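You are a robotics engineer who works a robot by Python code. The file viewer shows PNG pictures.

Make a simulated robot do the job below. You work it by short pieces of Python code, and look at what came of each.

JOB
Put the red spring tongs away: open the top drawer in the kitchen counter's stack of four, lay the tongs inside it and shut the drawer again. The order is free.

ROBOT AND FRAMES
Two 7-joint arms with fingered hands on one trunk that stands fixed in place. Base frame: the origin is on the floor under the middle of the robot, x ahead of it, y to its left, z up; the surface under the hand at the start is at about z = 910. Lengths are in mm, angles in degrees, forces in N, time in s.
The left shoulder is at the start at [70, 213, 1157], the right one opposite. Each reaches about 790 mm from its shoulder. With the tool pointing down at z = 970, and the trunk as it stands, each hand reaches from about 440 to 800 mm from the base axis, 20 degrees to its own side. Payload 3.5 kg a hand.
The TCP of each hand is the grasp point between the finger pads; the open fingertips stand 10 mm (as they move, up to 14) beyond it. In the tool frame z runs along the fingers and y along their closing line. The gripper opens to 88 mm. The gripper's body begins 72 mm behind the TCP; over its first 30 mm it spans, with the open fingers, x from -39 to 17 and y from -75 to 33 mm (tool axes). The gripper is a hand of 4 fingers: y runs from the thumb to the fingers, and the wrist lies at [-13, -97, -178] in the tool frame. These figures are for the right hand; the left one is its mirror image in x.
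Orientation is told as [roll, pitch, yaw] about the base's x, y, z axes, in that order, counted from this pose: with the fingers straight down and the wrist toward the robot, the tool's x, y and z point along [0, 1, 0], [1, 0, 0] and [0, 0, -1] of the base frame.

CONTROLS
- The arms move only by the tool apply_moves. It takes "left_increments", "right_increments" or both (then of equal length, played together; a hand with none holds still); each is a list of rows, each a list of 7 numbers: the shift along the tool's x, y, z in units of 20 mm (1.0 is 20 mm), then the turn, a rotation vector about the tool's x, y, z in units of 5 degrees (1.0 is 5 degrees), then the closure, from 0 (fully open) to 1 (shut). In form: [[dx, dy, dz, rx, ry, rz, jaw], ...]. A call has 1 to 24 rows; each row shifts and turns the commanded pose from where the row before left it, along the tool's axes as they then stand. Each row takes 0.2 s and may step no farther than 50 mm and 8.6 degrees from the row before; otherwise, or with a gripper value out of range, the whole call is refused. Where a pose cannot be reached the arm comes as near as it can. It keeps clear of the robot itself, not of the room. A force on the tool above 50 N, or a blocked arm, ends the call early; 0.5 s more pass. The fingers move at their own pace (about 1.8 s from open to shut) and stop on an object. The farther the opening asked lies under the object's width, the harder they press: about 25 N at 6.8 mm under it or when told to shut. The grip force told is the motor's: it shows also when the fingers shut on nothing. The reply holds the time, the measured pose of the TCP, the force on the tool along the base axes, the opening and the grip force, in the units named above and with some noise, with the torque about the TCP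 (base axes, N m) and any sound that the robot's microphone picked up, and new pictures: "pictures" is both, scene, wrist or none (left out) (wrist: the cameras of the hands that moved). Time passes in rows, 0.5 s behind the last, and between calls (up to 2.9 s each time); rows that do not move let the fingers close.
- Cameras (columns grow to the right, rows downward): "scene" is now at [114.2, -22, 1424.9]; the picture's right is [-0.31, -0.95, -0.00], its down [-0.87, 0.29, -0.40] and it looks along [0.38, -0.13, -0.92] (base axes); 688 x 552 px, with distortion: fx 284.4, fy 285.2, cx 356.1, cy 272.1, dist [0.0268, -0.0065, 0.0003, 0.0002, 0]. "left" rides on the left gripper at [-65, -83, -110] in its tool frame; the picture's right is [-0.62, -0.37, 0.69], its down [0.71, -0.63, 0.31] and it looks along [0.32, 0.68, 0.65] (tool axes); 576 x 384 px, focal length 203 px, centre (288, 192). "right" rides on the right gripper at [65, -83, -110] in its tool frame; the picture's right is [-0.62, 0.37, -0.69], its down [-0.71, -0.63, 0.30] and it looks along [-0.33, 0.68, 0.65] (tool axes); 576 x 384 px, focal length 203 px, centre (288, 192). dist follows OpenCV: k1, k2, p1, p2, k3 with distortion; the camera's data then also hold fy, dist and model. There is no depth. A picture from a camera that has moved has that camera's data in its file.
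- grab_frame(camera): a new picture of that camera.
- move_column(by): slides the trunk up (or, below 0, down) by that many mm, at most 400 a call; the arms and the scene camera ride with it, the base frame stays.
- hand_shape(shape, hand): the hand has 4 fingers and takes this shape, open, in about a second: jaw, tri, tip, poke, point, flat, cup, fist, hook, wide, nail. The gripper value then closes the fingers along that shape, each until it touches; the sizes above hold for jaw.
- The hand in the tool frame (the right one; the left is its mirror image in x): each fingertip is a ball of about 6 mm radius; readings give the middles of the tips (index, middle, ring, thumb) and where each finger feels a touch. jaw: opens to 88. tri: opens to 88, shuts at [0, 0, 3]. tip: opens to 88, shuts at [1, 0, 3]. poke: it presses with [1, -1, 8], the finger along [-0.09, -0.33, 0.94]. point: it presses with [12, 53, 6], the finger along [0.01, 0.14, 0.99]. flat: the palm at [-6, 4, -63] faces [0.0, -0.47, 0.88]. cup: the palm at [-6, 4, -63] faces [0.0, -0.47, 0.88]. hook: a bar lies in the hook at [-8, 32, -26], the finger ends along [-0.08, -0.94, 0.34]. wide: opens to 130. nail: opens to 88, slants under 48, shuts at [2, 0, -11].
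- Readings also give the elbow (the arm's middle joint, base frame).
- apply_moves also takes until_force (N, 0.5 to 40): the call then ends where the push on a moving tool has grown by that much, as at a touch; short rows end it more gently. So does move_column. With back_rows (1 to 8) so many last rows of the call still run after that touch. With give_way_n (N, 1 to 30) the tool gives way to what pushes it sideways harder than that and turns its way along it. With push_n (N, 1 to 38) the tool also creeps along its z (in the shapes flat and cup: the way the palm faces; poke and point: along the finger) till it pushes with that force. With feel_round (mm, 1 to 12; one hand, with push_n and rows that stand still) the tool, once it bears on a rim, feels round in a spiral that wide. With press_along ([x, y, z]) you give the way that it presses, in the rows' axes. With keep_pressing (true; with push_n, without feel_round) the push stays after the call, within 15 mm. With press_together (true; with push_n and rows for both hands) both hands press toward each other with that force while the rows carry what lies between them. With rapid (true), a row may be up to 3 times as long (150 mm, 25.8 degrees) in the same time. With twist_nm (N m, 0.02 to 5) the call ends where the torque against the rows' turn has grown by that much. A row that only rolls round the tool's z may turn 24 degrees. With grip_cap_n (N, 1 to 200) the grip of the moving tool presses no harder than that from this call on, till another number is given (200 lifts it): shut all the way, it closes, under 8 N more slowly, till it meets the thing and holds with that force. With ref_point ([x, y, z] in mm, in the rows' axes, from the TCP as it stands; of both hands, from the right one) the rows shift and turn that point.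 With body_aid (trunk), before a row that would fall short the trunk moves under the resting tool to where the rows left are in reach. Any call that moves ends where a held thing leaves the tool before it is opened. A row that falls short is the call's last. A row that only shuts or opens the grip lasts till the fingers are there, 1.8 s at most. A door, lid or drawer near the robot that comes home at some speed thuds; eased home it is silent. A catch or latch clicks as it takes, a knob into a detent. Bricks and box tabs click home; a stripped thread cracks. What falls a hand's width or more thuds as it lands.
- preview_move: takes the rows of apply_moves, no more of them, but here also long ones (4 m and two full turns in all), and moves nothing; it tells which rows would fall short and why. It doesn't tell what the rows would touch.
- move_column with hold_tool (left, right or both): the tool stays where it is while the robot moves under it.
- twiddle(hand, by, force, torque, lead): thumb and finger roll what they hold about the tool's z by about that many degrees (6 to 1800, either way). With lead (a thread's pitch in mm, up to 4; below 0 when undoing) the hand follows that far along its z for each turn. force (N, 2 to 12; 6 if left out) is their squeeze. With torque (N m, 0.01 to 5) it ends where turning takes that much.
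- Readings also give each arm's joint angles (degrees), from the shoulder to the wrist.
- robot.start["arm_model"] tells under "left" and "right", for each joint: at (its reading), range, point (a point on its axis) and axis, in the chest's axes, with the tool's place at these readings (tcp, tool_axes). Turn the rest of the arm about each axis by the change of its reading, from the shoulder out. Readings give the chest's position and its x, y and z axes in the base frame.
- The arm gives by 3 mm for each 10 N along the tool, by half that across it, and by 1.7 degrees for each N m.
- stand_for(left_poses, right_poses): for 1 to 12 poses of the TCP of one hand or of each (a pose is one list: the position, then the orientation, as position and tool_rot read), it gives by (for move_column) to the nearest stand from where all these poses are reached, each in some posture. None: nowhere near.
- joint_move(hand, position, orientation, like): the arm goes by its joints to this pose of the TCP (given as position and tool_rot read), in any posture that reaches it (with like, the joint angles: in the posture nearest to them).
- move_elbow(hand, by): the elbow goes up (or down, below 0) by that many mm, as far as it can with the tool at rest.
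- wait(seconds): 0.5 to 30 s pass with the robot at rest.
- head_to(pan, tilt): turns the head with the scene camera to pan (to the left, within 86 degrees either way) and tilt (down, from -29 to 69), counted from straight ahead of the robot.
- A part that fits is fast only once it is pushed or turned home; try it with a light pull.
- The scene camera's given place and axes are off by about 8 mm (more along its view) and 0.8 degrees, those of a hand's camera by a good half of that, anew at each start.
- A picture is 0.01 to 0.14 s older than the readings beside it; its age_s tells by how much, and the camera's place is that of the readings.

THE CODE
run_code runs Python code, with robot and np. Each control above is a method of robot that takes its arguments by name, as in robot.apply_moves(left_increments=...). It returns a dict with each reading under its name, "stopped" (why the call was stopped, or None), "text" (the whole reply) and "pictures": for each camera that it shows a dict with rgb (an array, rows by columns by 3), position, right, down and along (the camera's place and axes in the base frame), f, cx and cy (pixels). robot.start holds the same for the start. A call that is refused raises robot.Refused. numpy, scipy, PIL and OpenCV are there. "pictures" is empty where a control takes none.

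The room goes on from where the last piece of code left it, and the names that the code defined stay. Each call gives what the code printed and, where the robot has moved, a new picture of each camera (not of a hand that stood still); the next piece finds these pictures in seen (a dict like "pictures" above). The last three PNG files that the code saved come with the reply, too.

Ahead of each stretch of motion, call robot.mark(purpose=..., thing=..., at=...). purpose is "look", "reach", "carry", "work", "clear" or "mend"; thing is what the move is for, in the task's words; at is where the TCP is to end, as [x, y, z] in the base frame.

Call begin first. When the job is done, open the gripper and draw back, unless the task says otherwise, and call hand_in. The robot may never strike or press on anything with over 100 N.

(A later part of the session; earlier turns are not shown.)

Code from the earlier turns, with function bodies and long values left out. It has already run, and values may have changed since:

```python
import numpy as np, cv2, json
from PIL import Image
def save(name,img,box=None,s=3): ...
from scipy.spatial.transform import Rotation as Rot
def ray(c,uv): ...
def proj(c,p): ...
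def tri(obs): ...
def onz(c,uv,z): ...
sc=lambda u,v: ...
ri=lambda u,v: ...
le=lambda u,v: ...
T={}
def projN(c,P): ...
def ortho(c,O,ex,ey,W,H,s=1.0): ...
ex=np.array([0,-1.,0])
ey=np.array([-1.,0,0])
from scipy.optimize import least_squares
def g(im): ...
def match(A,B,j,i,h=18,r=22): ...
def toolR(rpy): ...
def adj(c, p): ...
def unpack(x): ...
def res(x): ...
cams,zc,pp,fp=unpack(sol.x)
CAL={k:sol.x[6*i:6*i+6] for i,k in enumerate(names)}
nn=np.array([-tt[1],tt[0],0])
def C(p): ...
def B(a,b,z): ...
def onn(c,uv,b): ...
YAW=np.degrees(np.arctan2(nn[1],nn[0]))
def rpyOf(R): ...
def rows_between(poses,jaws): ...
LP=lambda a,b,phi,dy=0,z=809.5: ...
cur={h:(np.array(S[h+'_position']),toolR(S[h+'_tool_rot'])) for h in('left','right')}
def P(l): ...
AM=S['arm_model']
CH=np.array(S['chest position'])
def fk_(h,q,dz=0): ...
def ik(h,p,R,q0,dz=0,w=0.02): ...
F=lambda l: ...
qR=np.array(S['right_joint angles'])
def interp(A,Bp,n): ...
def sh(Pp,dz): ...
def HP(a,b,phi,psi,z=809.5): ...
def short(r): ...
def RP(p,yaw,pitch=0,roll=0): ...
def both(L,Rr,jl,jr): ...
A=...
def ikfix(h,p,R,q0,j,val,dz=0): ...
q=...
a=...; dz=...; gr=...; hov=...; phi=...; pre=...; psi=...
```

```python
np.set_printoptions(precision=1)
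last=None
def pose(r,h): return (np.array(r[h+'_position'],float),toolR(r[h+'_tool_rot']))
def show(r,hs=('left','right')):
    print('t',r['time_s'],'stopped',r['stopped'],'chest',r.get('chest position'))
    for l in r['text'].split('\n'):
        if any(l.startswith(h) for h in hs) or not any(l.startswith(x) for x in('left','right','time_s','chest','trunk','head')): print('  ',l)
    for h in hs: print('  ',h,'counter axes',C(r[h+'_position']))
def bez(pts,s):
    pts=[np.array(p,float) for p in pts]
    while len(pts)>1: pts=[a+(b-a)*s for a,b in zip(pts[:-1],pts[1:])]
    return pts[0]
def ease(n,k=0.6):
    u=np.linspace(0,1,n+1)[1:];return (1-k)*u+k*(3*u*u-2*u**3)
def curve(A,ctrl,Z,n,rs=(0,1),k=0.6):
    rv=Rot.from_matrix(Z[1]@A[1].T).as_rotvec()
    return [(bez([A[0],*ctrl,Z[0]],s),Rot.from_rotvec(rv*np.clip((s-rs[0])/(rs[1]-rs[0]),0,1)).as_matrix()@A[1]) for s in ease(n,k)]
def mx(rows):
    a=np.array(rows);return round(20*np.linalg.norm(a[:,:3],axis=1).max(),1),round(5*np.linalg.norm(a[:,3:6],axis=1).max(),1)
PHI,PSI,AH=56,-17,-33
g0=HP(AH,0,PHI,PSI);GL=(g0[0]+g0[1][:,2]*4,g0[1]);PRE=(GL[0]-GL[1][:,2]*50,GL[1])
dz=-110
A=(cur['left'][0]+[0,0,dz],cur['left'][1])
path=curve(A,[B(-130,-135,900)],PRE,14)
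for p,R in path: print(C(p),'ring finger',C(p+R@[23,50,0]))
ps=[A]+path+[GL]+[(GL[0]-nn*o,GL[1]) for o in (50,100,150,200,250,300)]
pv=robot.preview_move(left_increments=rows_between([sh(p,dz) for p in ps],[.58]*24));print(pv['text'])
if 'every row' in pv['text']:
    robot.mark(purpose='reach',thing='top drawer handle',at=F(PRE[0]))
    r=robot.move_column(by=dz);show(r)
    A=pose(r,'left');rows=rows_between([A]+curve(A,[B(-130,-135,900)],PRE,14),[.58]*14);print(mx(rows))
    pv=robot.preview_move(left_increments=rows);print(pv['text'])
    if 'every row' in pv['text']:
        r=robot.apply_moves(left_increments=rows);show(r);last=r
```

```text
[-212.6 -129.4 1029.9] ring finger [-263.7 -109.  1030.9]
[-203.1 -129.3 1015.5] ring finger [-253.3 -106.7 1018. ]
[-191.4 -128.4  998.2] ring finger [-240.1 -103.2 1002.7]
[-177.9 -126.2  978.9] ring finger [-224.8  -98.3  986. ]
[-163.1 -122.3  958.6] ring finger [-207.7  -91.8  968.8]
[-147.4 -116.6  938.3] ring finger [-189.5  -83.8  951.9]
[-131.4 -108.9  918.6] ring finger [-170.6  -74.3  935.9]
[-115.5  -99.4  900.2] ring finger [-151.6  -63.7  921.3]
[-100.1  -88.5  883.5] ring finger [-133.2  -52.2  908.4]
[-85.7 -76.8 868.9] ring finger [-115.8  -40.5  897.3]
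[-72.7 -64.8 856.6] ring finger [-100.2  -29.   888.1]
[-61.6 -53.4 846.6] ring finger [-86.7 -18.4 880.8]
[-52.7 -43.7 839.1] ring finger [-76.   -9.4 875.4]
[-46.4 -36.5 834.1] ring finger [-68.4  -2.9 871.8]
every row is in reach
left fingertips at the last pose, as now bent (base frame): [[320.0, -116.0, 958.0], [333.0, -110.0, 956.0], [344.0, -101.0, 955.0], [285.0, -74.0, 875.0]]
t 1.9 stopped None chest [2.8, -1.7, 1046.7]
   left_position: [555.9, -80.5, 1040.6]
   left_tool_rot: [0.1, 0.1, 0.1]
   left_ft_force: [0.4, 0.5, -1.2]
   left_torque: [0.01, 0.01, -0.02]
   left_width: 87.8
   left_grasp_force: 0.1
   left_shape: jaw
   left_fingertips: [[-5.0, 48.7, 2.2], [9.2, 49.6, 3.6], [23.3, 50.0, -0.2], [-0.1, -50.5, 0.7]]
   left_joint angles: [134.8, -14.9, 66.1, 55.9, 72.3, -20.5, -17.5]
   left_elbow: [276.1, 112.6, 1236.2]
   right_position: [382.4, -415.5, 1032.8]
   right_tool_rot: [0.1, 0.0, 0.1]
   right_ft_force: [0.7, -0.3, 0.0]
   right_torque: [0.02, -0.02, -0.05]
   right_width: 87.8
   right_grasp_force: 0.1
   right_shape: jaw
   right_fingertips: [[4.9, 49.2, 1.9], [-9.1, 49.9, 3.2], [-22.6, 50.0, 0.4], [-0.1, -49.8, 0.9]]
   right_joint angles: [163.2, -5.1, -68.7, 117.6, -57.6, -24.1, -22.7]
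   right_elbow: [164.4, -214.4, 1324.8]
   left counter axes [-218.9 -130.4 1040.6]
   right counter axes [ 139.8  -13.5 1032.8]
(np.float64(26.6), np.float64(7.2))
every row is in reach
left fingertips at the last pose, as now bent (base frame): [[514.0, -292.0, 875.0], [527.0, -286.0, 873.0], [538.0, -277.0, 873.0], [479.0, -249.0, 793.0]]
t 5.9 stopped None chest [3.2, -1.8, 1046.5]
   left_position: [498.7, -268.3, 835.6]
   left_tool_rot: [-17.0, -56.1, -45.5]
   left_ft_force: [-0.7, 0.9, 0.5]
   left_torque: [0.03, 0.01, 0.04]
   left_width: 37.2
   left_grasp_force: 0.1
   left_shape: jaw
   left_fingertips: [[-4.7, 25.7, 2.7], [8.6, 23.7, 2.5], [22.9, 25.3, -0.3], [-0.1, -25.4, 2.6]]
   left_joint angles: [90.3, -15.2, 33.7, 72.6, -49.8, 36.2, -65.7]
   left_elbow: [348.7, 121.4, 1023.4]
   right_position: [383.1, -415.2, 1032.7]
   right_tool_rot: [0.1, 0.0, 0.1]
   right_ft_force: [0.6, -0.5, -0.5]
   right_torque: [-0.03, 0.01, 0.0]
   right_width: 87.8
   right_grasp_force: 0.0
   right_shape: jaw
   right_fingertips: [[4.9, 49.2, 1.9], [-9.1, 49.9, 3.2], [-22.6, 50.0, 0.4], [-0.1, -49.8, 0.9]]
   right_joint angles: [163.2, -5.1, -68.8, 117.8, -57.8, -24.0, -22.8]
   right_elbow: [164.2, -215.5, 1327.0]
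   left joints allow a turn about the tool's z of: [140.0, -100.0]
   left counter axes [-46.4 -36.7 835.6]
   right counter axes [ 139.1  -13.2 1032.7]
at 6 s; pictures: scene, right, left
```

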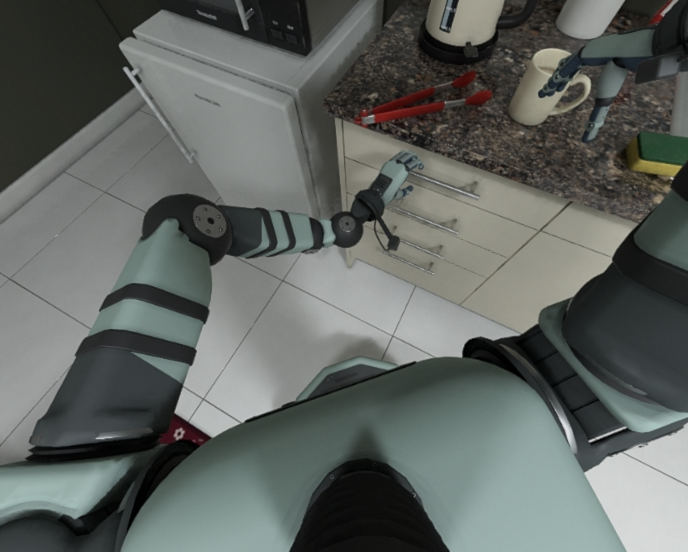

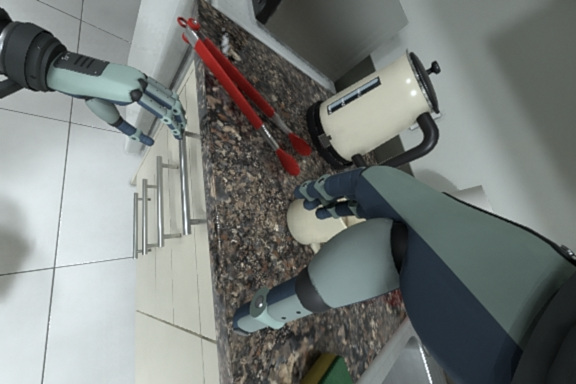

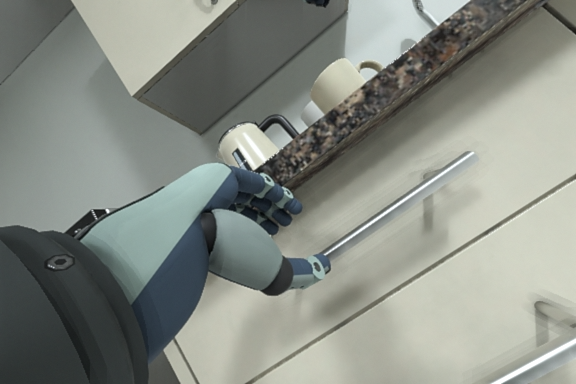

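```python
P1={k:dict(v) for k,v in seen.items()}
c1={k:adj(P1[k],CAL[k]) for k in P1}
def overlay(c,P3,name,box=None,s=3):
    im=c['rgb']
    if box is None: box=(0,0,im.shape[1],im.shape[0])
    x0,y0,x1,y1=box
    big=np.array(Image.fromarray(im[y0:y1,x0:x1]).resize((int((x1-x0)*s),int((y1-y0)*s)),Image.LANCZOS))
    for p in P3:
        u=(proj(c,p)-[x0,y0])*s;cv2.circle(big,(int(round(u[0])),int(round(u[1]))),3,(0,255,0),-1)
    Image.fromarray(big).save(name)
pl,Rl=pose(last,'left')
mk=[B(a,0,809.5) for a in(-99.5,-33,0,50,99.5)]+[B(80,37,809.5),B(99.5,0,663),B(80,37,663)]+[B(a,0,z) for a in(0,60,120) for z in (911.5,881.5)]+[pl+Rl@np.array(t) for t in last['left_fingertips']]
overlay(c1['left'],mk,'a.png',(220,60,576,384),3.5)
overlay(c1['right'],mk,'b.png',(60,60,260,260),5)
overlay(c1['scene'],mk,'c.png',(340,110,500,270),6)
```

```text
at 6 s; pictures: a.png, b.png, c.png
```

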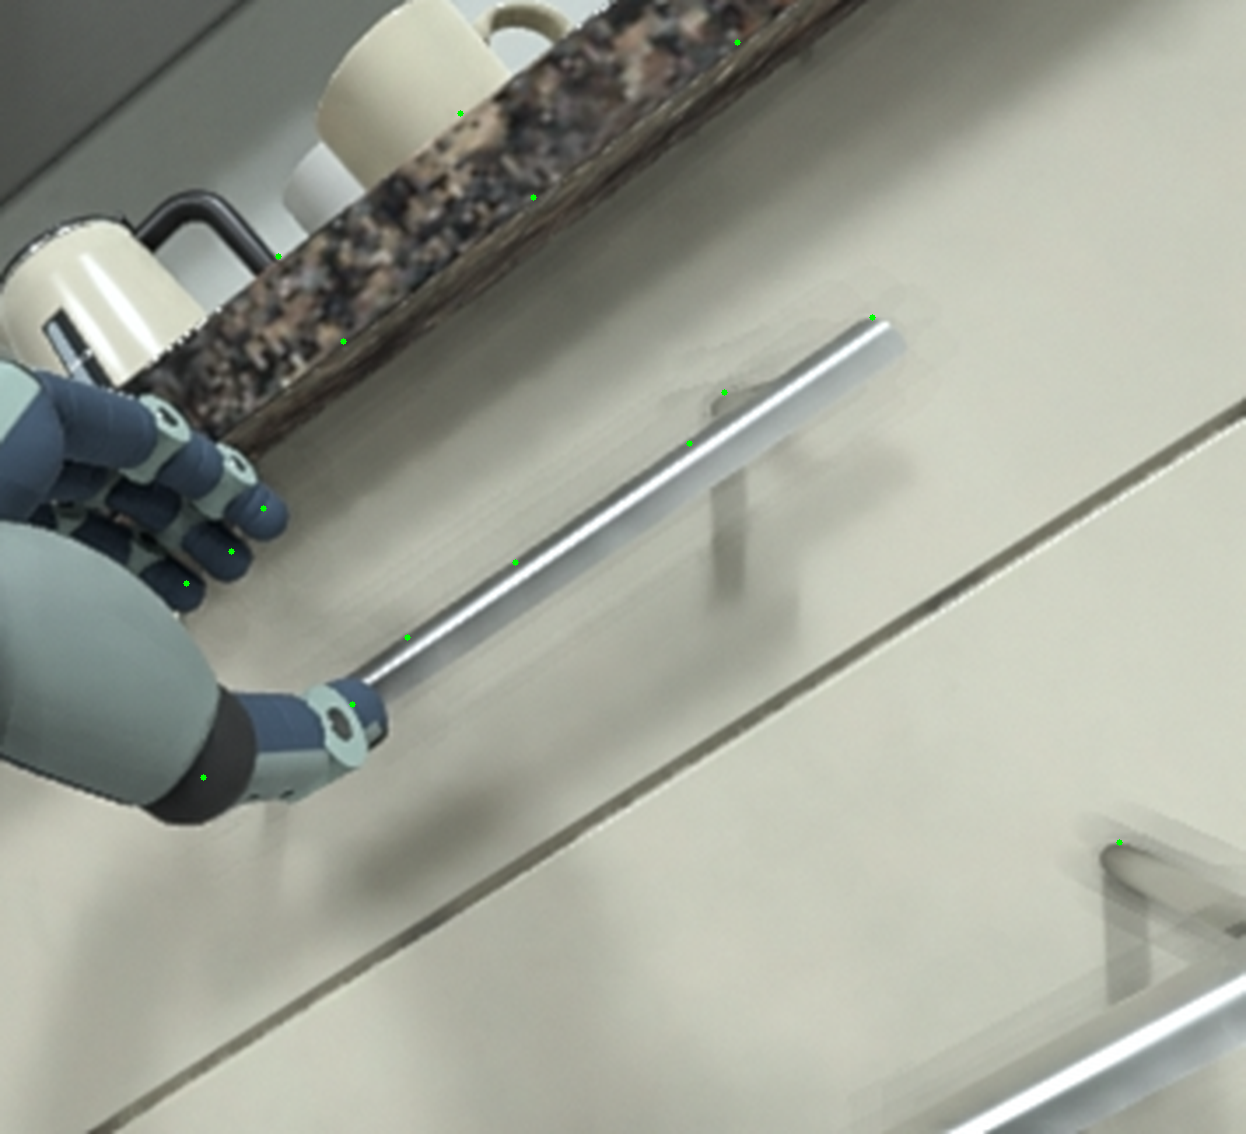

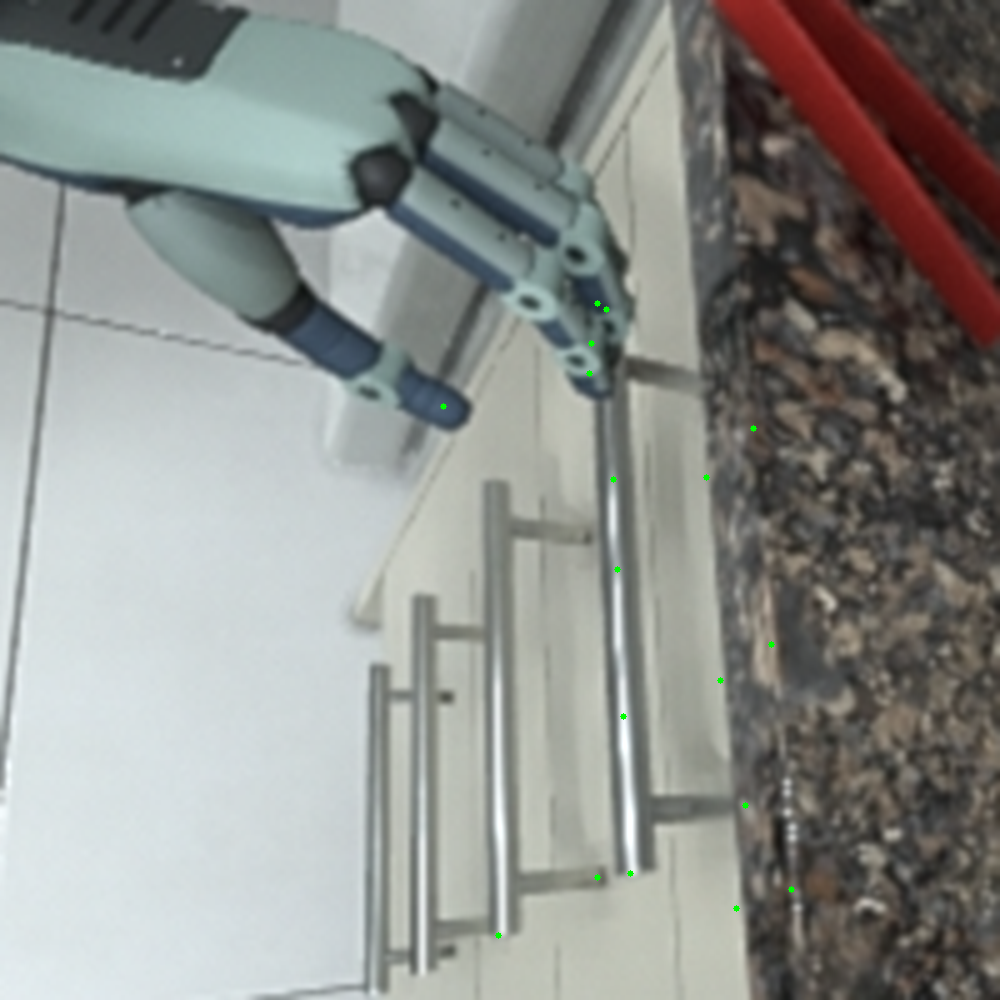

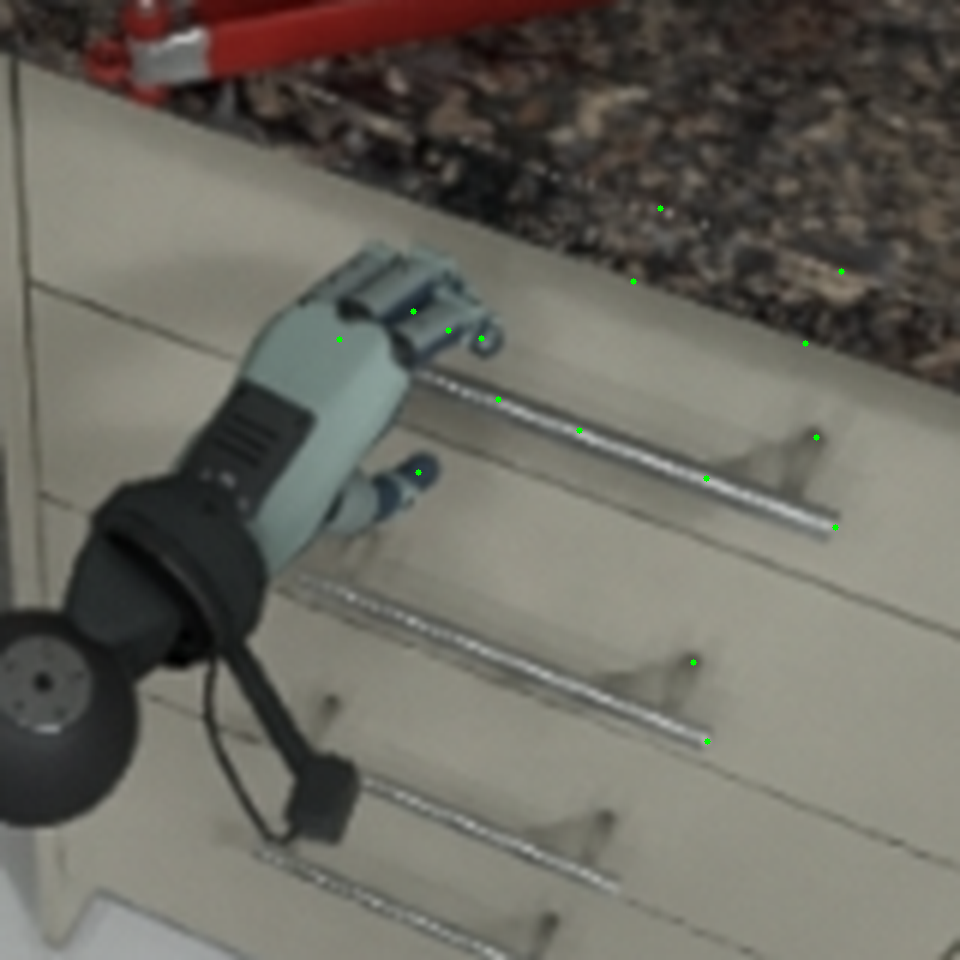

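```python
ZB=805
g0=HP(AH,0,PHI,PSI,z=ZB);GL=(g0[0]+g0[1][:,2]*4,g0[1])
A=pose(last,'left')
robot.mark(purpose='reach',thing='top drawer handle',at=F(GL[0]))
rows=rows_between([A]+curve(A,[],GL,6),[.58]*6)
r=robot.apply_moves(left_increments=rows,until_force=10);show(r,('left',));last=r
if r['stopped'] is None:
    r=robot.apply_moves(left_increments=[[0,0,0,0,0,0,1.0]]);show(r,('left',));last=r
```

```text
t 8.4 stopped None chest [2.9, -2.0, 1044.9]
   left_position: [514.5, -306.9, 802.6]
   left_tool_rot: [-17.0, -56.1, -45.5]
   left_ft_force: [0.7, 0.0, 0.4]
   left_torque: [-0.04, -0.03, -0.02]
   left_width: 37.2
   left_grasp_force: 0.1
   left_shape: jaw
   left_fingertips: [[-4.7, 25.7, 2.7], [8.6, 23.7, 2.5], [22.9, 25.3, -0.3], [-0.1, -25.4, 2.6]]
   left_joint angles: [77.1, -20.0, 39.1, 51.7, -42.9, 25.1, -65.1]
   left_elbow: [329.0, 97.1, 962.4]
   left joints allow a turn about the tool's z of: [20.0, -70.0]
   left counter axes [-30.5   1.8 802.6]
t 10.9 stopped None chest [4.4, -3.8, 1045.8]
   left_position: [517.3, -308.5, 798.6]
   left_tool_rot: [-16.7, -55.8, -45.7]
   left_ft_force: [4.6, -4.5, 0.0]
   left_mean force: [1.07, -1.09, 0.15]
   left_torque: [0.01, -0.02, -0.05]
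   left_width: 3.1
   left_grasp_force: 25.2
   left_shape: jaw
   left_fingertips: [[-3.3, 7.0, 3.3], [6.7, 1.7, 1.9], [23.2, 1.2, -1.2], [-1.2, -3.4, 1.5]]
   left_touch: [[-3.6, 9.3, -3.1], [4.8, 5.1, -3.0], [22.7, 5.9, -11.3], [-0.7, -2.0, -2.9]]
   left_joint angles: [76.7, -20.1, 38.9, 51.1, -42.6, 24.9, -65.0]
   left_elbow: [329.3, 95.7, 961.1]
   left joints allow a turn about the tool's z of: [20.0, -70.0]
   left counter axes [-31.4   4.9 798.6]
at 11 s; pictures: scene, left
```

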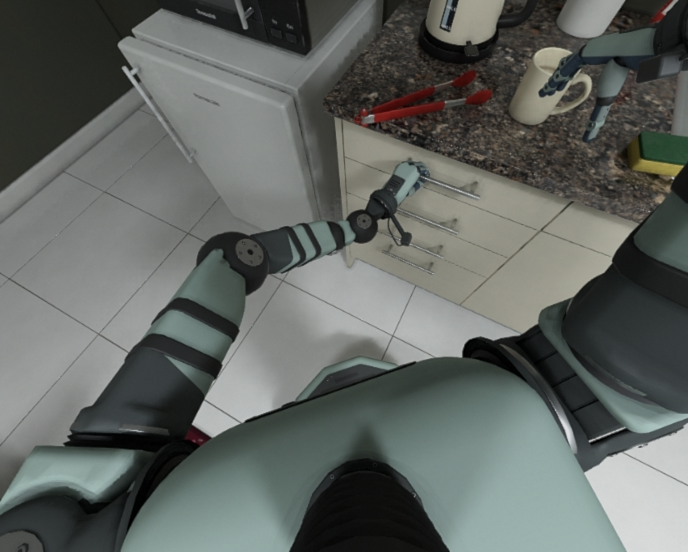

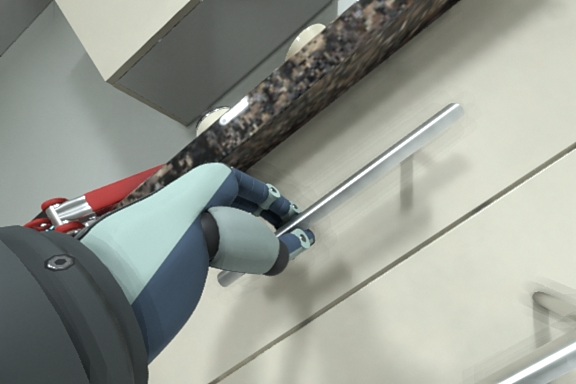

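```python
OP=290
A=pose(last,'left');GRIP0=A
Z=(A[0]-nn*OP,A[1])
rows=rows_between([A]+curve(A,[],Z,20,k=0.85),[1.0]*20);print(mx(rows))
pv=robot.preview_move(left_increments=rows);print(pv['text'])
if 'every row' in pv['text']:
    robot.mark(purpose='work',thing='top drawer',at=F(Z[0]))
    r=robot.apply_moves(left_increments=rows);show(r);last=r
```

```text
(np.float64(20.6), np.float64(0.0))
every row is in reach
left fingertips at the last pose, as now bent (base frame): [[313.0, -107.0, 806.0], [320.0, -99.0, 800.0], [332.0, -88.0, 798.0], [310.0, -100.0, 797.0]]
t 15.4 stopped None chest [2.6, -2.9, 1046.6]
   left_position: [312.7, -102.1, 799.0]
   left_tool_rot: [-16.7, -55.9, -45.8]
   left_ft_force: [0.2, -4.7, -1.8]
   left_torque: [0.0, 0.03, 0.06]
   left_width: 2.4
   left_grasp_force: 25.2
   left_shape: jaw
   left_fingertips: [[-5.0, 5.8, 2.4], [7.4, 1.4, 0.6], [23.1, -1.2, -0.6], [-0.5, -3.5, 1.3]]
   left_touch: [[-4.5, 6.3, -3.2], -, [24.6, 6.5, -13.8], [-1.2, -3.7, -4.9]]
   left_joint angles: [61.1, 22.9, 43.0, 125.6, -70.9, 16.5, -140.9]
   left_elbow: [306.0, 307.7, 894.2]
   right_position: [382.3, -415.1, 1032.6]
   right_tool_rot: [0.2, 0.0, 0.1]
   right_ft_force: [0.4, -0.3, -0.6]
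   right_torque: [0.03, 0.01, -0.04]
   right_width: 87.8
   right_grasp_force: 0.0
   right_shape: jaw
   right_fingertips: [[4.9, 49.2, 1.9], [-9.1, 49.9, 3.2], [-22.6, 50.0, 0.4], [-0.1, -49.8, 0.9]]
   right_joint angles: [163.1, -5.0, -68.8, 117.7, -57.7, -24.0, -22.8]
   right_elbow: [164.9, -213.4, 1327.5]
   left joints allow a turn about the tool's z of: [120.0, -50.0]
   left counter axes [ -30.5 -285.7  799. ]
   right counter axes [ 139.6  -13.9 1032.6]
at 15 s; pictures: scene, left
```

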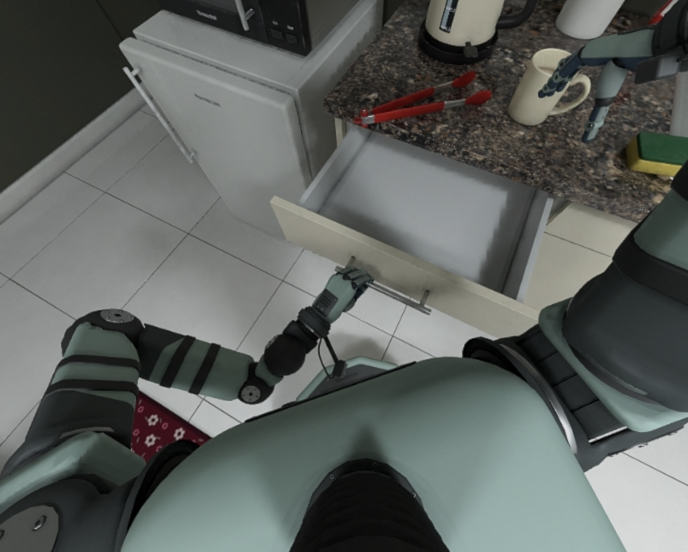

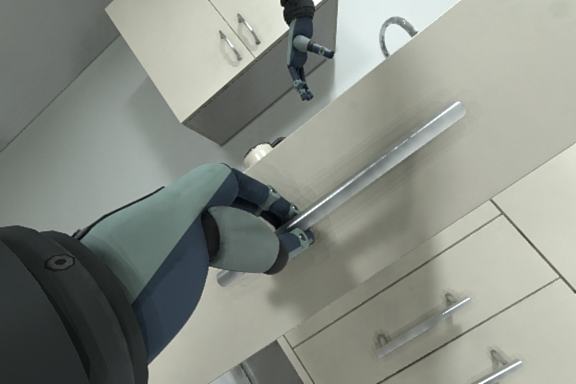

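```python
P2={'scene':dict(seen['scene']),'right':robot.grab_frame('right')['pictures']['right']}
c2={k:adj(P2[k],CAL[k]) for k in P2}
save('a.png',P2['scene']['rgb'],(260,60,580,340),4)
save('b.png',P2['right']['rgb'],(0,0,340,384),3)
```

```text
Traceback (most recent call last):
  File "code20", line 2, in <module>
    P2={'scene':dict(seen['scene']),'right':robot.grab_frame('right')['pictures']['right']}
                                            ~~~~~~~~~~~~~~~~^^^^^^^^^
TypeError: Robot.__getattr__.<locals>.call() takes 0 positional arguments but 1 was given
at 15 s; pictures: none, as the robot has not moved
```

```python
P2={k:robot.grab_frame(camera=k)['pictures'][k] for k in ('scene','right')}
c2={k:adj(P2[k],CAL[k]) for k in P2}
save('a.png',P2['scene']['rgb'],(260,60,580,340),4)
save('b.png',P2['right']['rgb'],(0,0,340,384),3)
```

```text
at 15 s; pictures: a.png, b.png
```

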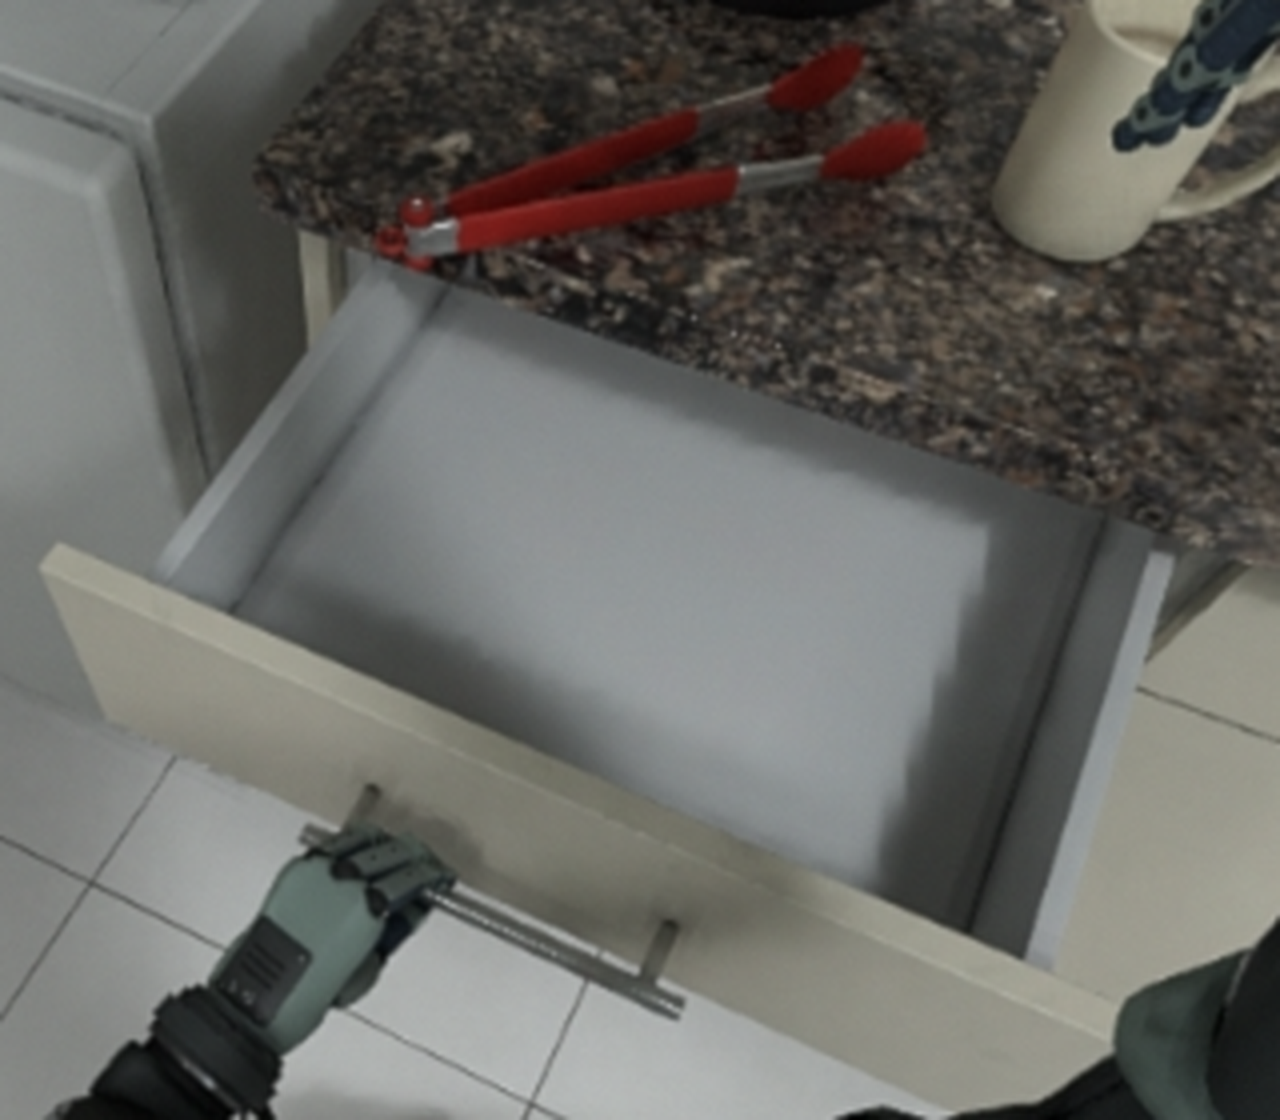

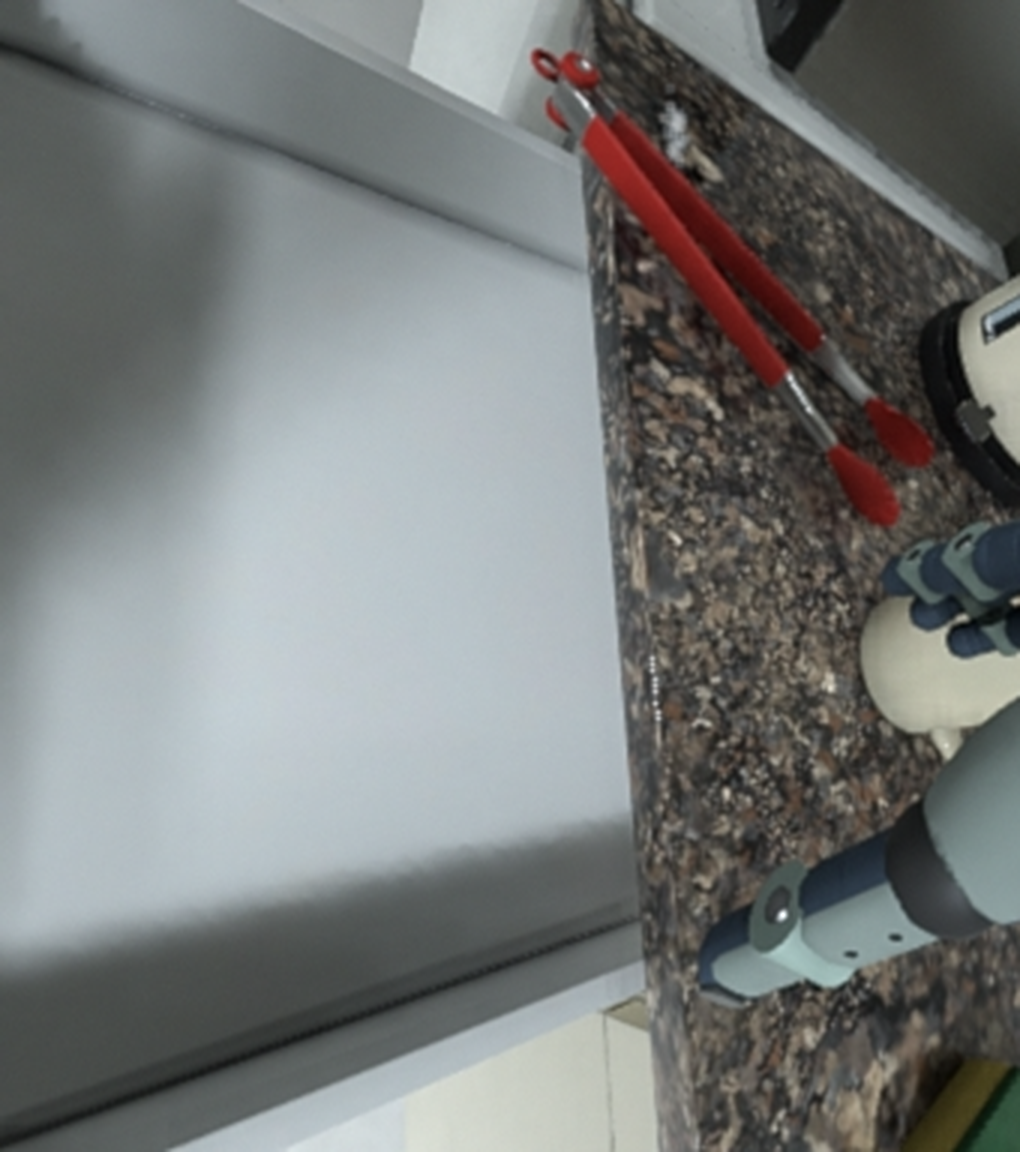

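```python
s2=lambda u,v:(c2['scene'],np.array([260+u/4,60+v/4]))
r2=lambda u,v:(c2['right'],np.array([u/3,v/3]))
for z in (750,760,770,780):
    print(z,'left crease',[C(onz(*o,z))[0].round(1) for o in (s2(232,608),s2(445,290),r2(10,50),r2(580,272))],'right crease',[C(onz(*o,z))[0].round(1) for o in (s2(970,925),s2(1104,520),r2(10,1140),r2(630,918))])
for z in (865,875):
    print('front top',z,[C(onz(*s2(*uv),z)) for uv in ((60,543),(40,566),(1050,968),(1040,1000))])
for k,o in dict(ring=[s2(390,243),r2(545,64)],pivot=[s2(417,208),r2(582,66)],pivotlow=[s2(420,262),r2(557,113)],nearEnd=[s2(738,180),r2(779,381)],farEnd=[s2(697,123),r2(816,348)],neartip=[s2(925,135),r2(892,522)],fartip=[s2(863,55),r2(927,461)],nearPad=[s2(822,166),r2(834,449)],farPad=[s2(768,96),r2(870,401)]).items():
    print(k,*tri(o))
Image.fromarray(np.vstack([ortho(c,[680,-150,z],[0,-1,0],[-1,0,0],990,450,3) for c,z in ((cams['left'],930),(cams['right'],930),(c2['scene'],930))])).save('a.png')
```

```text
750 left crease [np.float64(-226.0), np.float64(-230.3), np.float64(-232.5), np.float64(-237.0)] right crease [np.float64(223.6), np.float64(221.0), np.float64(222.0), np.float64(218.5)]
760 left crease [np.float64(-221.1), np.float64(-225.3), np.float64(-222.8), np.float64(-227.2)] right crease [np.float64(220.6), np.float64(218.0), np.float64(220.1), np.float64(216.7)]
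770 left crease [np.float64(-216.2), np.float64(-220.4), np.float64(-213.1), np.float64(-217.3)] right crease [np.float64(217.5), np.float64(215.0), np.float64(218.1), np.float64(214.8)]
780 left crease [np.float64(-211.3), np.float64(-215.4), np.float64(-203.3), np.float64(-207.5)] right crease [np.float64(214.5), np.float64(212.1), np.float64(216.1), np.float64(212.9)]
front top 865 [array([-265.4, -232.2,  865. ]), array([-266.2, -248.3,  865. ]), array([ 222.8, -225.5,  865. ]), array([ 222.7, -240.9,  865. ])]
front top 875 [array([-258.5, -237.7,  875. ]), array([-259.2, -253.5,  875. ]), array([ 219. , -231.2,  875. ]), array([ 218.9, -246.2,  875. ])]
ring [ 600.4 -174.2  919.7] [array([0. , 0.3]), array([ 0.3, -0.2])]
pivot [ 601.3 -188.4  934.7] [array([0. , 0.2]), array([ 0.2, -0.1])]
pivotlow [ 596.9 -189.1  908.7] [array([-0., -0.]), array([0., 0.])]
nearEnd [ 576.2 -349.7  927.9] [array([-0. ,  0.7]), array([ 0.7, -0.5])]
farEnd [ 625.3 -349.7  925.6] [array([-0.1,  0.7]), array([ 0.6, -0.4])]
neartip [ 568.6 -446.4  933.3] [array([-0.1,  1.1]), array([ 0.9, -0.7])]
fartip [ 634.8 -445.6  933.6] [array([-0.2,  1. ]), array([ 0.8, -0.4])]
nearPad [ 574.6 -395.3  927.2] [array([-0.,  0.]), array([ 0.1, -0. ])]
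farPad [ 633.8 -393.8  926.1] [array([-0. ,  0.1]), array([ 0.1, -0. ])]
at 15 s; pictures: a.png
```

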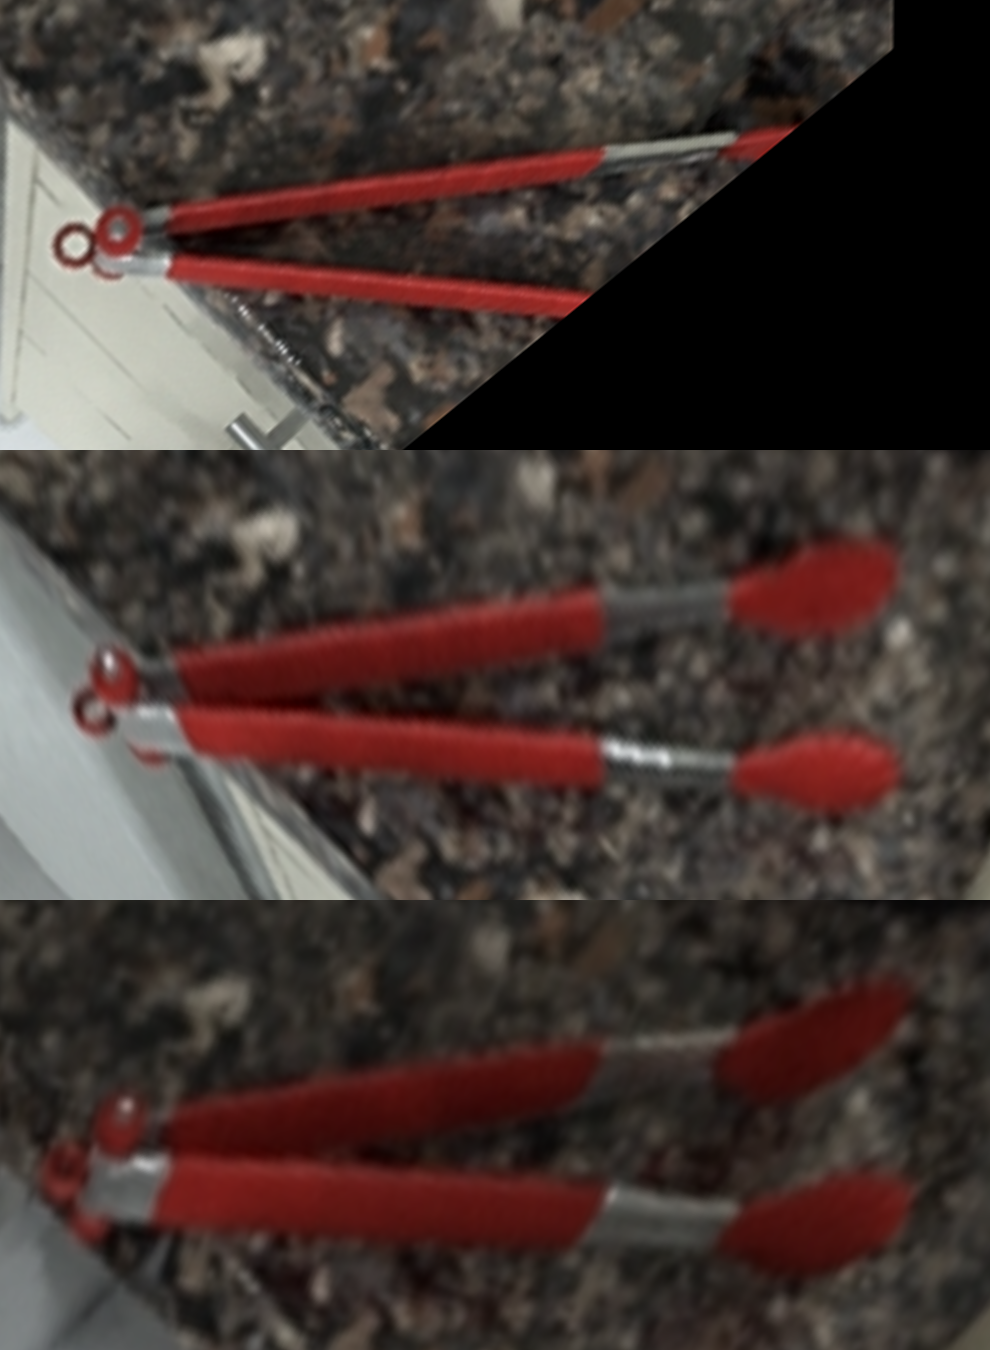

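```python
A=pose(last,'right');dzc=last['chest position'][2]-CH[2]
HOV=RP([601,-300,975],0);GR=RP([601,-300,925],0)
q0=np.array(last['right_joint angles'])
qh,e=ikfix('right',*HOV,np.array([148,20,5,85,15,-22,-22.]),1,18,dzc);print(qh,e)
for s in np.linspace(0,1,9):
    p,R,js=fk_('right',q0+(qh-q0)*s,dzc);print(p,rpyOf(R),js[3])
for aa,bb,yw in ((-20,-100,YAW),(0,-100,YAW),(-40,-100,YAW),(-20,-100,YAW+8)):
    UP=RP([599,-299,950],0);OV=RP(B(aa,bb,930),yw+4);PL=RP(B(aa,bb,775),yw)
    ps=[A]+interp(A,HOV,5)+[GR,UP]+interp(UP,OV,9)+interp(OV,PL,4)+interp(PL,RP(B(aa,bb,930),yw),4)
    print(aa,bb,yw,robot.preview_move(right_increments=rows_between(ps,[.2]*24))['text'].split('\n')[0][:220])
```

```text
[149.6  18.    2.3  89.3   9.7 -22.1 -19.5] 2.45637142841205e-13
[ 378.4 -413.2 1033.4] [0.1 0.  0.1] [ 165.1 -213.4 1327.3]
[ 405.8 -413.2 1010.6] [-1.2  3.4  1.4] [ 177.  -226.3 1322.5]
[ 435.2 -408.   991. ] [-2.4  5.5  2.5] [ 188.1 -238.6 1317. ]
[ 465.7 -397.7  975.2] [-3.3  6.5  3.4] [ 198.5 -250.3 1310.7]
[ 496.5 -382.7  964. ] [-3.9  6.5  4. ] [ 208.  -261.4 1304. ]
[ 526.4 -363.9  958.1] [-3.9  5.6  4. ] [ 216.5 -272.1 1296.9]
[ 554.5 -342.8  958. ] [-3.4  4.1  3.4] [ 224.1 -282.4 1289.5]
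[ 579.6 -320.9  963.7] [-2.1  2.1  2.1] [ 230.6 -292.4 1282. ]
[ 601. -300.  975.] [ 0. -0.  0.] [ 236.1 -302.3 1274.5]
-20 -100 -45.42488325953034 every row is in reach
0 -100 -45.42488325953034 every row is in reach
-40 -100 -45.42488325953034 every row is in reach
-20 -100 -37.42488325953034 every row is in reach
at 15 s; pictures: scene
```

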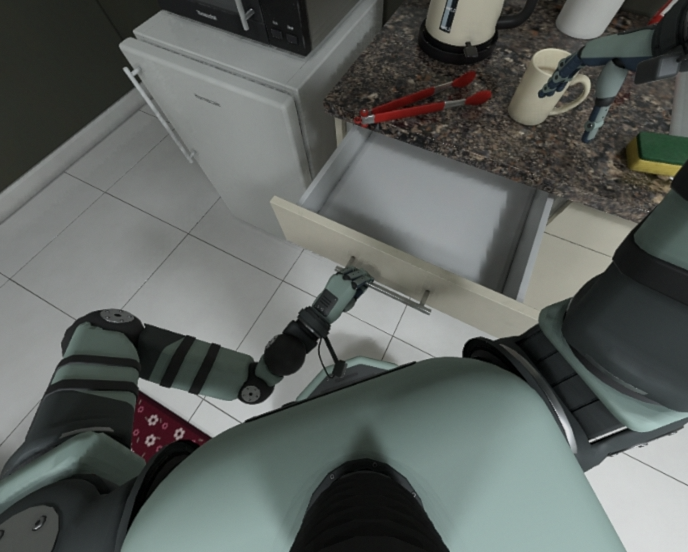

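```python
HOV=RP([601,-300,968],0)
rows=rows_between([A]+curve(A,[[560,-305,1030]],HOV,11),[.17]*11);print(mx(rows))
robot.mark(purpose='reach',thing='red spring tongs',at=F(HOV[0]))
r=robot.apply_moves(right_increments=rows);show(r);last=r
```

```text
(np.float64(35.0), np.float64(0.0))
t 18.7 stopped None chest [4.4, -0.2, 1046.3]
   left_position: [312.3, -101.0, 798.0]
   left_tool_rot: [-17.1, -56.2, -45.5]
   left_ft_force: [-1.0, -1.3, -8.8]
   left_torque: [-0.11, -0.04, -0.02]
   left_width: 0.2
   left_grasp_force: 25.2
   left_shape: jaw
   left_fingertips: [[-5.1, 4.4, 2.4], [8.5, -3.8, 0.2], [22.8, -2.8, -2.3], [-0.1, -3.0, 0.8]]
   left_touch: [[-4.8, 5.1, -3.9], [10.4, 6.2, -10.7], [23.9, 6.3, -16.5], [0.5, -3.9, -7.0]]
   left_joint angles: [60.8, 22.9, 43.0, 125.5, -71.2, 16.0, -141.2]
   left_elbow: [304.5, 308.3, 891.3]
   right_position: [599.5, -297.9, 967.2]
   right_tool_rot: [0.1, 0.0, 0.1]
   right_ft_force: [0.5, -0.1, 0.2]
   right_torque: [0.02, 0.03, 0.0]
   right_width: 74.4
   right_grasp_force: 0.1
   right_shape: jaw
   right_fingertips: [[5.4, 42.5, 3.0], [-8.9, 43.4, 3.6], [-23.1, 43.2, -0.2], [-0.1, -43.0, 3.4]]
   right_joint angles: [138.3, -11.5, -43.5, 87.9, -46.2, -12.4, 13.3]
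   right_elbow: [281.2, -171.6, 1252.3]
   right joints allow a turn about the tool's z of: [10.0, -60.0]
   left counter axes [ -31.  -286.7  798. ]
   right counter axes [-97.4  55.1 967.2]
at 19 s; pictures: scene, right
```

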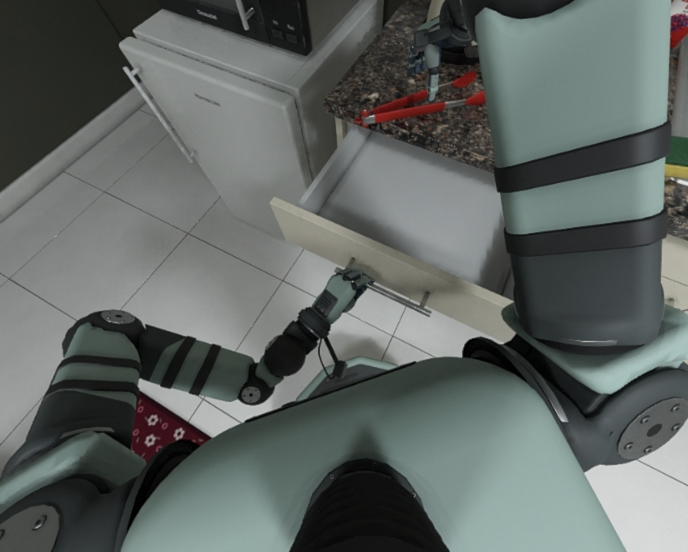

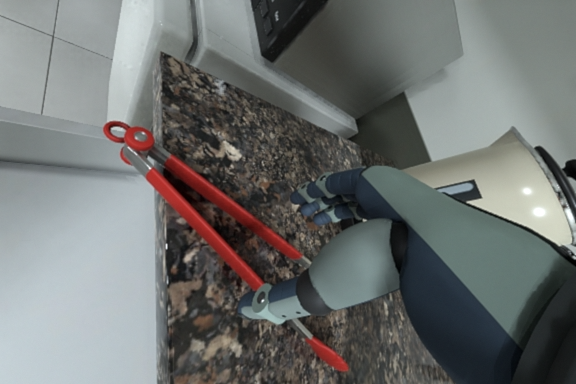

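```python
P3={k:dict(v) for k,v in seen.items()};c3={k:adj(P3[k],CAL[k]) for k in P3}
pr,Rr_=pose(last,'right')
mk=[[600.4,-174.2,919.7],[601.3,-188.4,934.7],[576.2,-349.7,927.9],[625.3,-349.7,925.6],[568.6,-446.4,933.3],[574.6,-395.3,927.2],T['farRedStart'],T['nearRedStart'],T['whiteblob'],B(-280,0,911)]+[pr+Rr_@np.array(t) for t in last['right_fingertips']]
overlay(c3['right'],mk,'a.png',(90,40,370,384),3.5)
# counter height from granite matches between the three right-camera views
for z in (905,908,911,914):
    O2=np.array([760,-130,z]);g1=g(ortho(cams['right'],O2,ex,ey,300,300));g2=g(ortho(c3['right'],O2,ex,ey,300,300))
    print(z,[np.round(np.array(match(g2,g1,j,i,14,10) or (0,0,0))-[j,i,0],1) for j,i in ((100,90),(130,90),(100,50),(190,215))])
```

```text
905 [array([-1.7, -2.3,  1. ]), array([-2.1, -2.3,  0.9]), array([-1.5, -1.7,  0.9]), array([-3.5, -4.1,  1. ])]
908 [array([-0.6, -1.8,  1. ]), array([-0.8, -1.8,  1. ]), array([-0.6, -1.8,  0.9]), array([-1.8, -2.4,  1. ])]
911 [array([ 0.4, -1.2,  1. ]), array([ 0.5, -1. ,  1. ]), array([ 0.6, -1.3,  0.9]), array([ 0.4, -0.6,  1. ])]
914 [array([ 1.5, -0.7,  1. ]), array([ 1.7, -0.5,  1. ]), array([ 1.7, -1.1,  0.9]), array([2.2, 1.2, 1. ])]
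at 19 s; pictures: a.png
```

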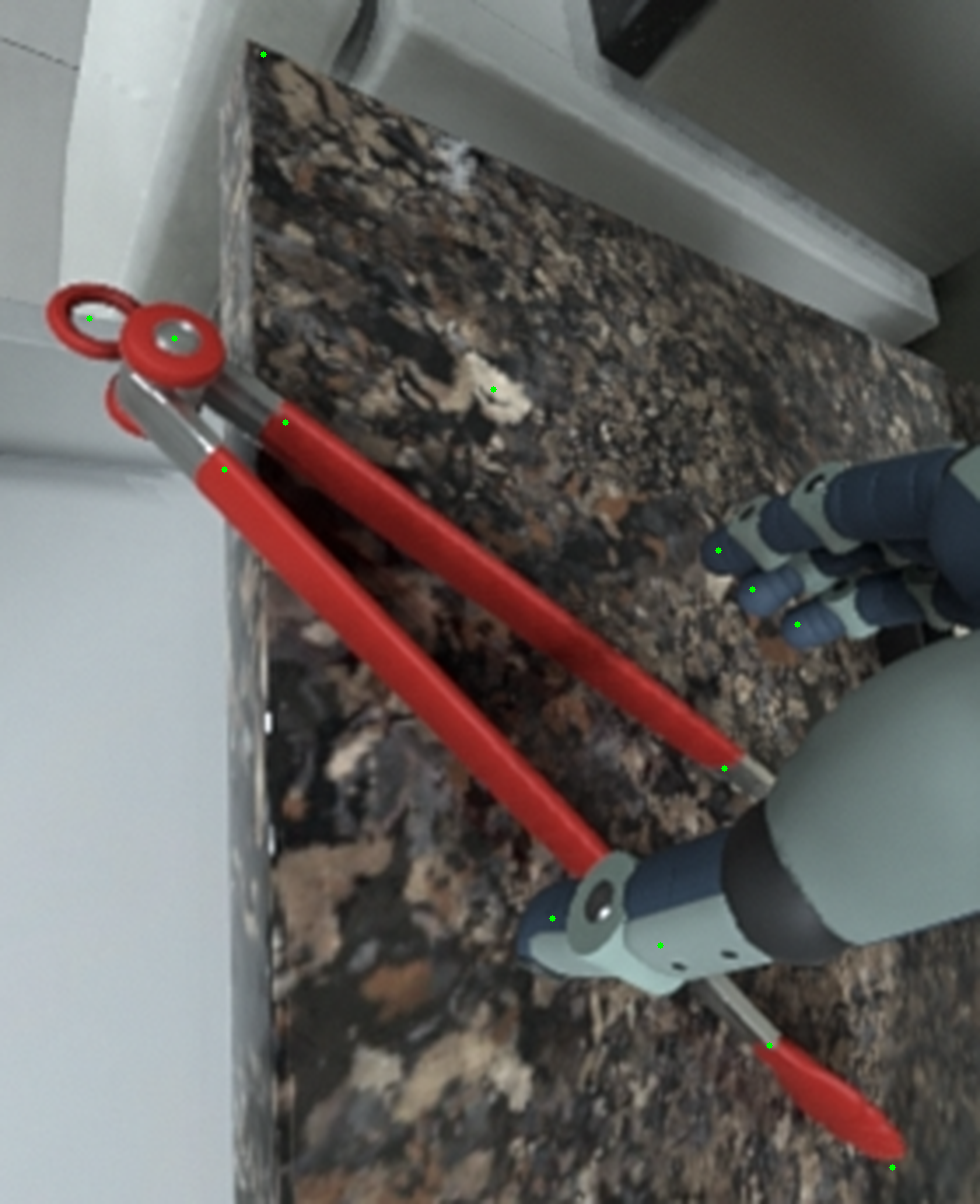

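```python
A=pose(last,'right');GR=RP([600.5,-300,924.5],0)
robot.mark(purpose='reach',thing='red spring tongs',at=F(GR[0]))
r=robot.apply_moves(right_increments=rows_between([A]+curve(A,[],GR,5),[.17,.19,.21,.23,.25]),until_force=6);show(r,('right',));last=r
if r['stopped'] is None:
    r=robot.apply_moves(right_increments=[[0,0,0,0,0,0,1.0]],grip_cap_n=18);show(r);last=r
```

```text
t 20.9 stopped None chest [4.6, -0.2, 1046.4]
   right_position: [601.4, -301.3, 926.1]
   right_tool_rot: [0.1, 0.0, 0.1]
   right_ft_force: [-0.4, -0.3, 0.2]
   right_torque: [0.01, -0.01, -0.01]
   right_width: 68.4
   right_grasp_force: 0.1
   right_shape: jaw
   right_fingertips: [[4.6, 38.9, 4.2], [-9.1, 38.8, 2.5], [-22.7, 39.8, 0.5], [0.2, -39.5, 3.4]]
   right_joint angles: [134.2, -11.4, -42.3, 90.3, -43.8, -6.7, 11.3]
   right_elbow: [293.2, -174.6, 1236.2]
   right joints allow a turn about the tool's z of: [10.0, -60.0]
   right counter axes [-96.4  58.8 926.1]
t 23.2 stopped None chest [5.3, -0.3, 1045.8]
   left_position: [315.4, -100.7, 797.1]
   left_tool_rot: [-17.2, -56.2, -45.3]
   left_ft_force: [2.2, -0.3, -8.9]
   left_mean force: [1.31, -1.01, -8.71]
   left_torque: [-0.09, 0.01, -0.01]
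   left_width: 0.2
   left_grasp_force: 25.0
   left_shape: jaw
   left_fingertips: [[-6.3, 3.4, 2.5], [9.0, -5.4, -1.2], [22.0, -3.9, -2.4], [-1.2, -2.8, 0.8]]
   left_touch: [[-5.0, 4.1, -4.3], [9.0, 4.6, -11.3], [24.0, 6.6, -15.4], [-1.1, -4.4, -6.7]]
   left_joint angles: [60.9, 22.9, 43.0, 125.5, -71.2, 16.1, -141.1]
   left_elbow: [304.3, 313.3, 891.2]
   right_position: [601.7, -301.1, 924.8]
   right_tool_rot: [0.1, 0.1, 0.1]
   right_ft_force: [-0.4, 0.3, 0.3]
   right_mean force: [0.22, -0.03, -0.08]
   right_torque: [-0.01, 0.02, -0.01]
   right_width: 23.8
   right_grasp_force: 13.3
   right_shape: jaw
   right_fingertips: [[4.8, 10.8, 0.3], [-9.2, 14.4, 1.5], [-22.5, 25.0, 1.1], [0.1, -9.2, 0.1]]
   right_touch: [[4.0, 7.2, 1.7], [-9.6, 10.0, -0.6], -, [0.7, -4.5, -0.1]]
   right_joint angles: [134.1, -11.3, -42.3, 90.2, -43.8, -6.7, 11.2]
   right_elbow: [293.2, -174.6, 1236.2]
   right joints allow a turn about the tool's z of: [10.0, -60.0]
   left counter axes [ -33.4 -284.8  797.1]
   right counter axes [-96.7  58.9 924.8]
at 23 s; pictures: scene, right
```

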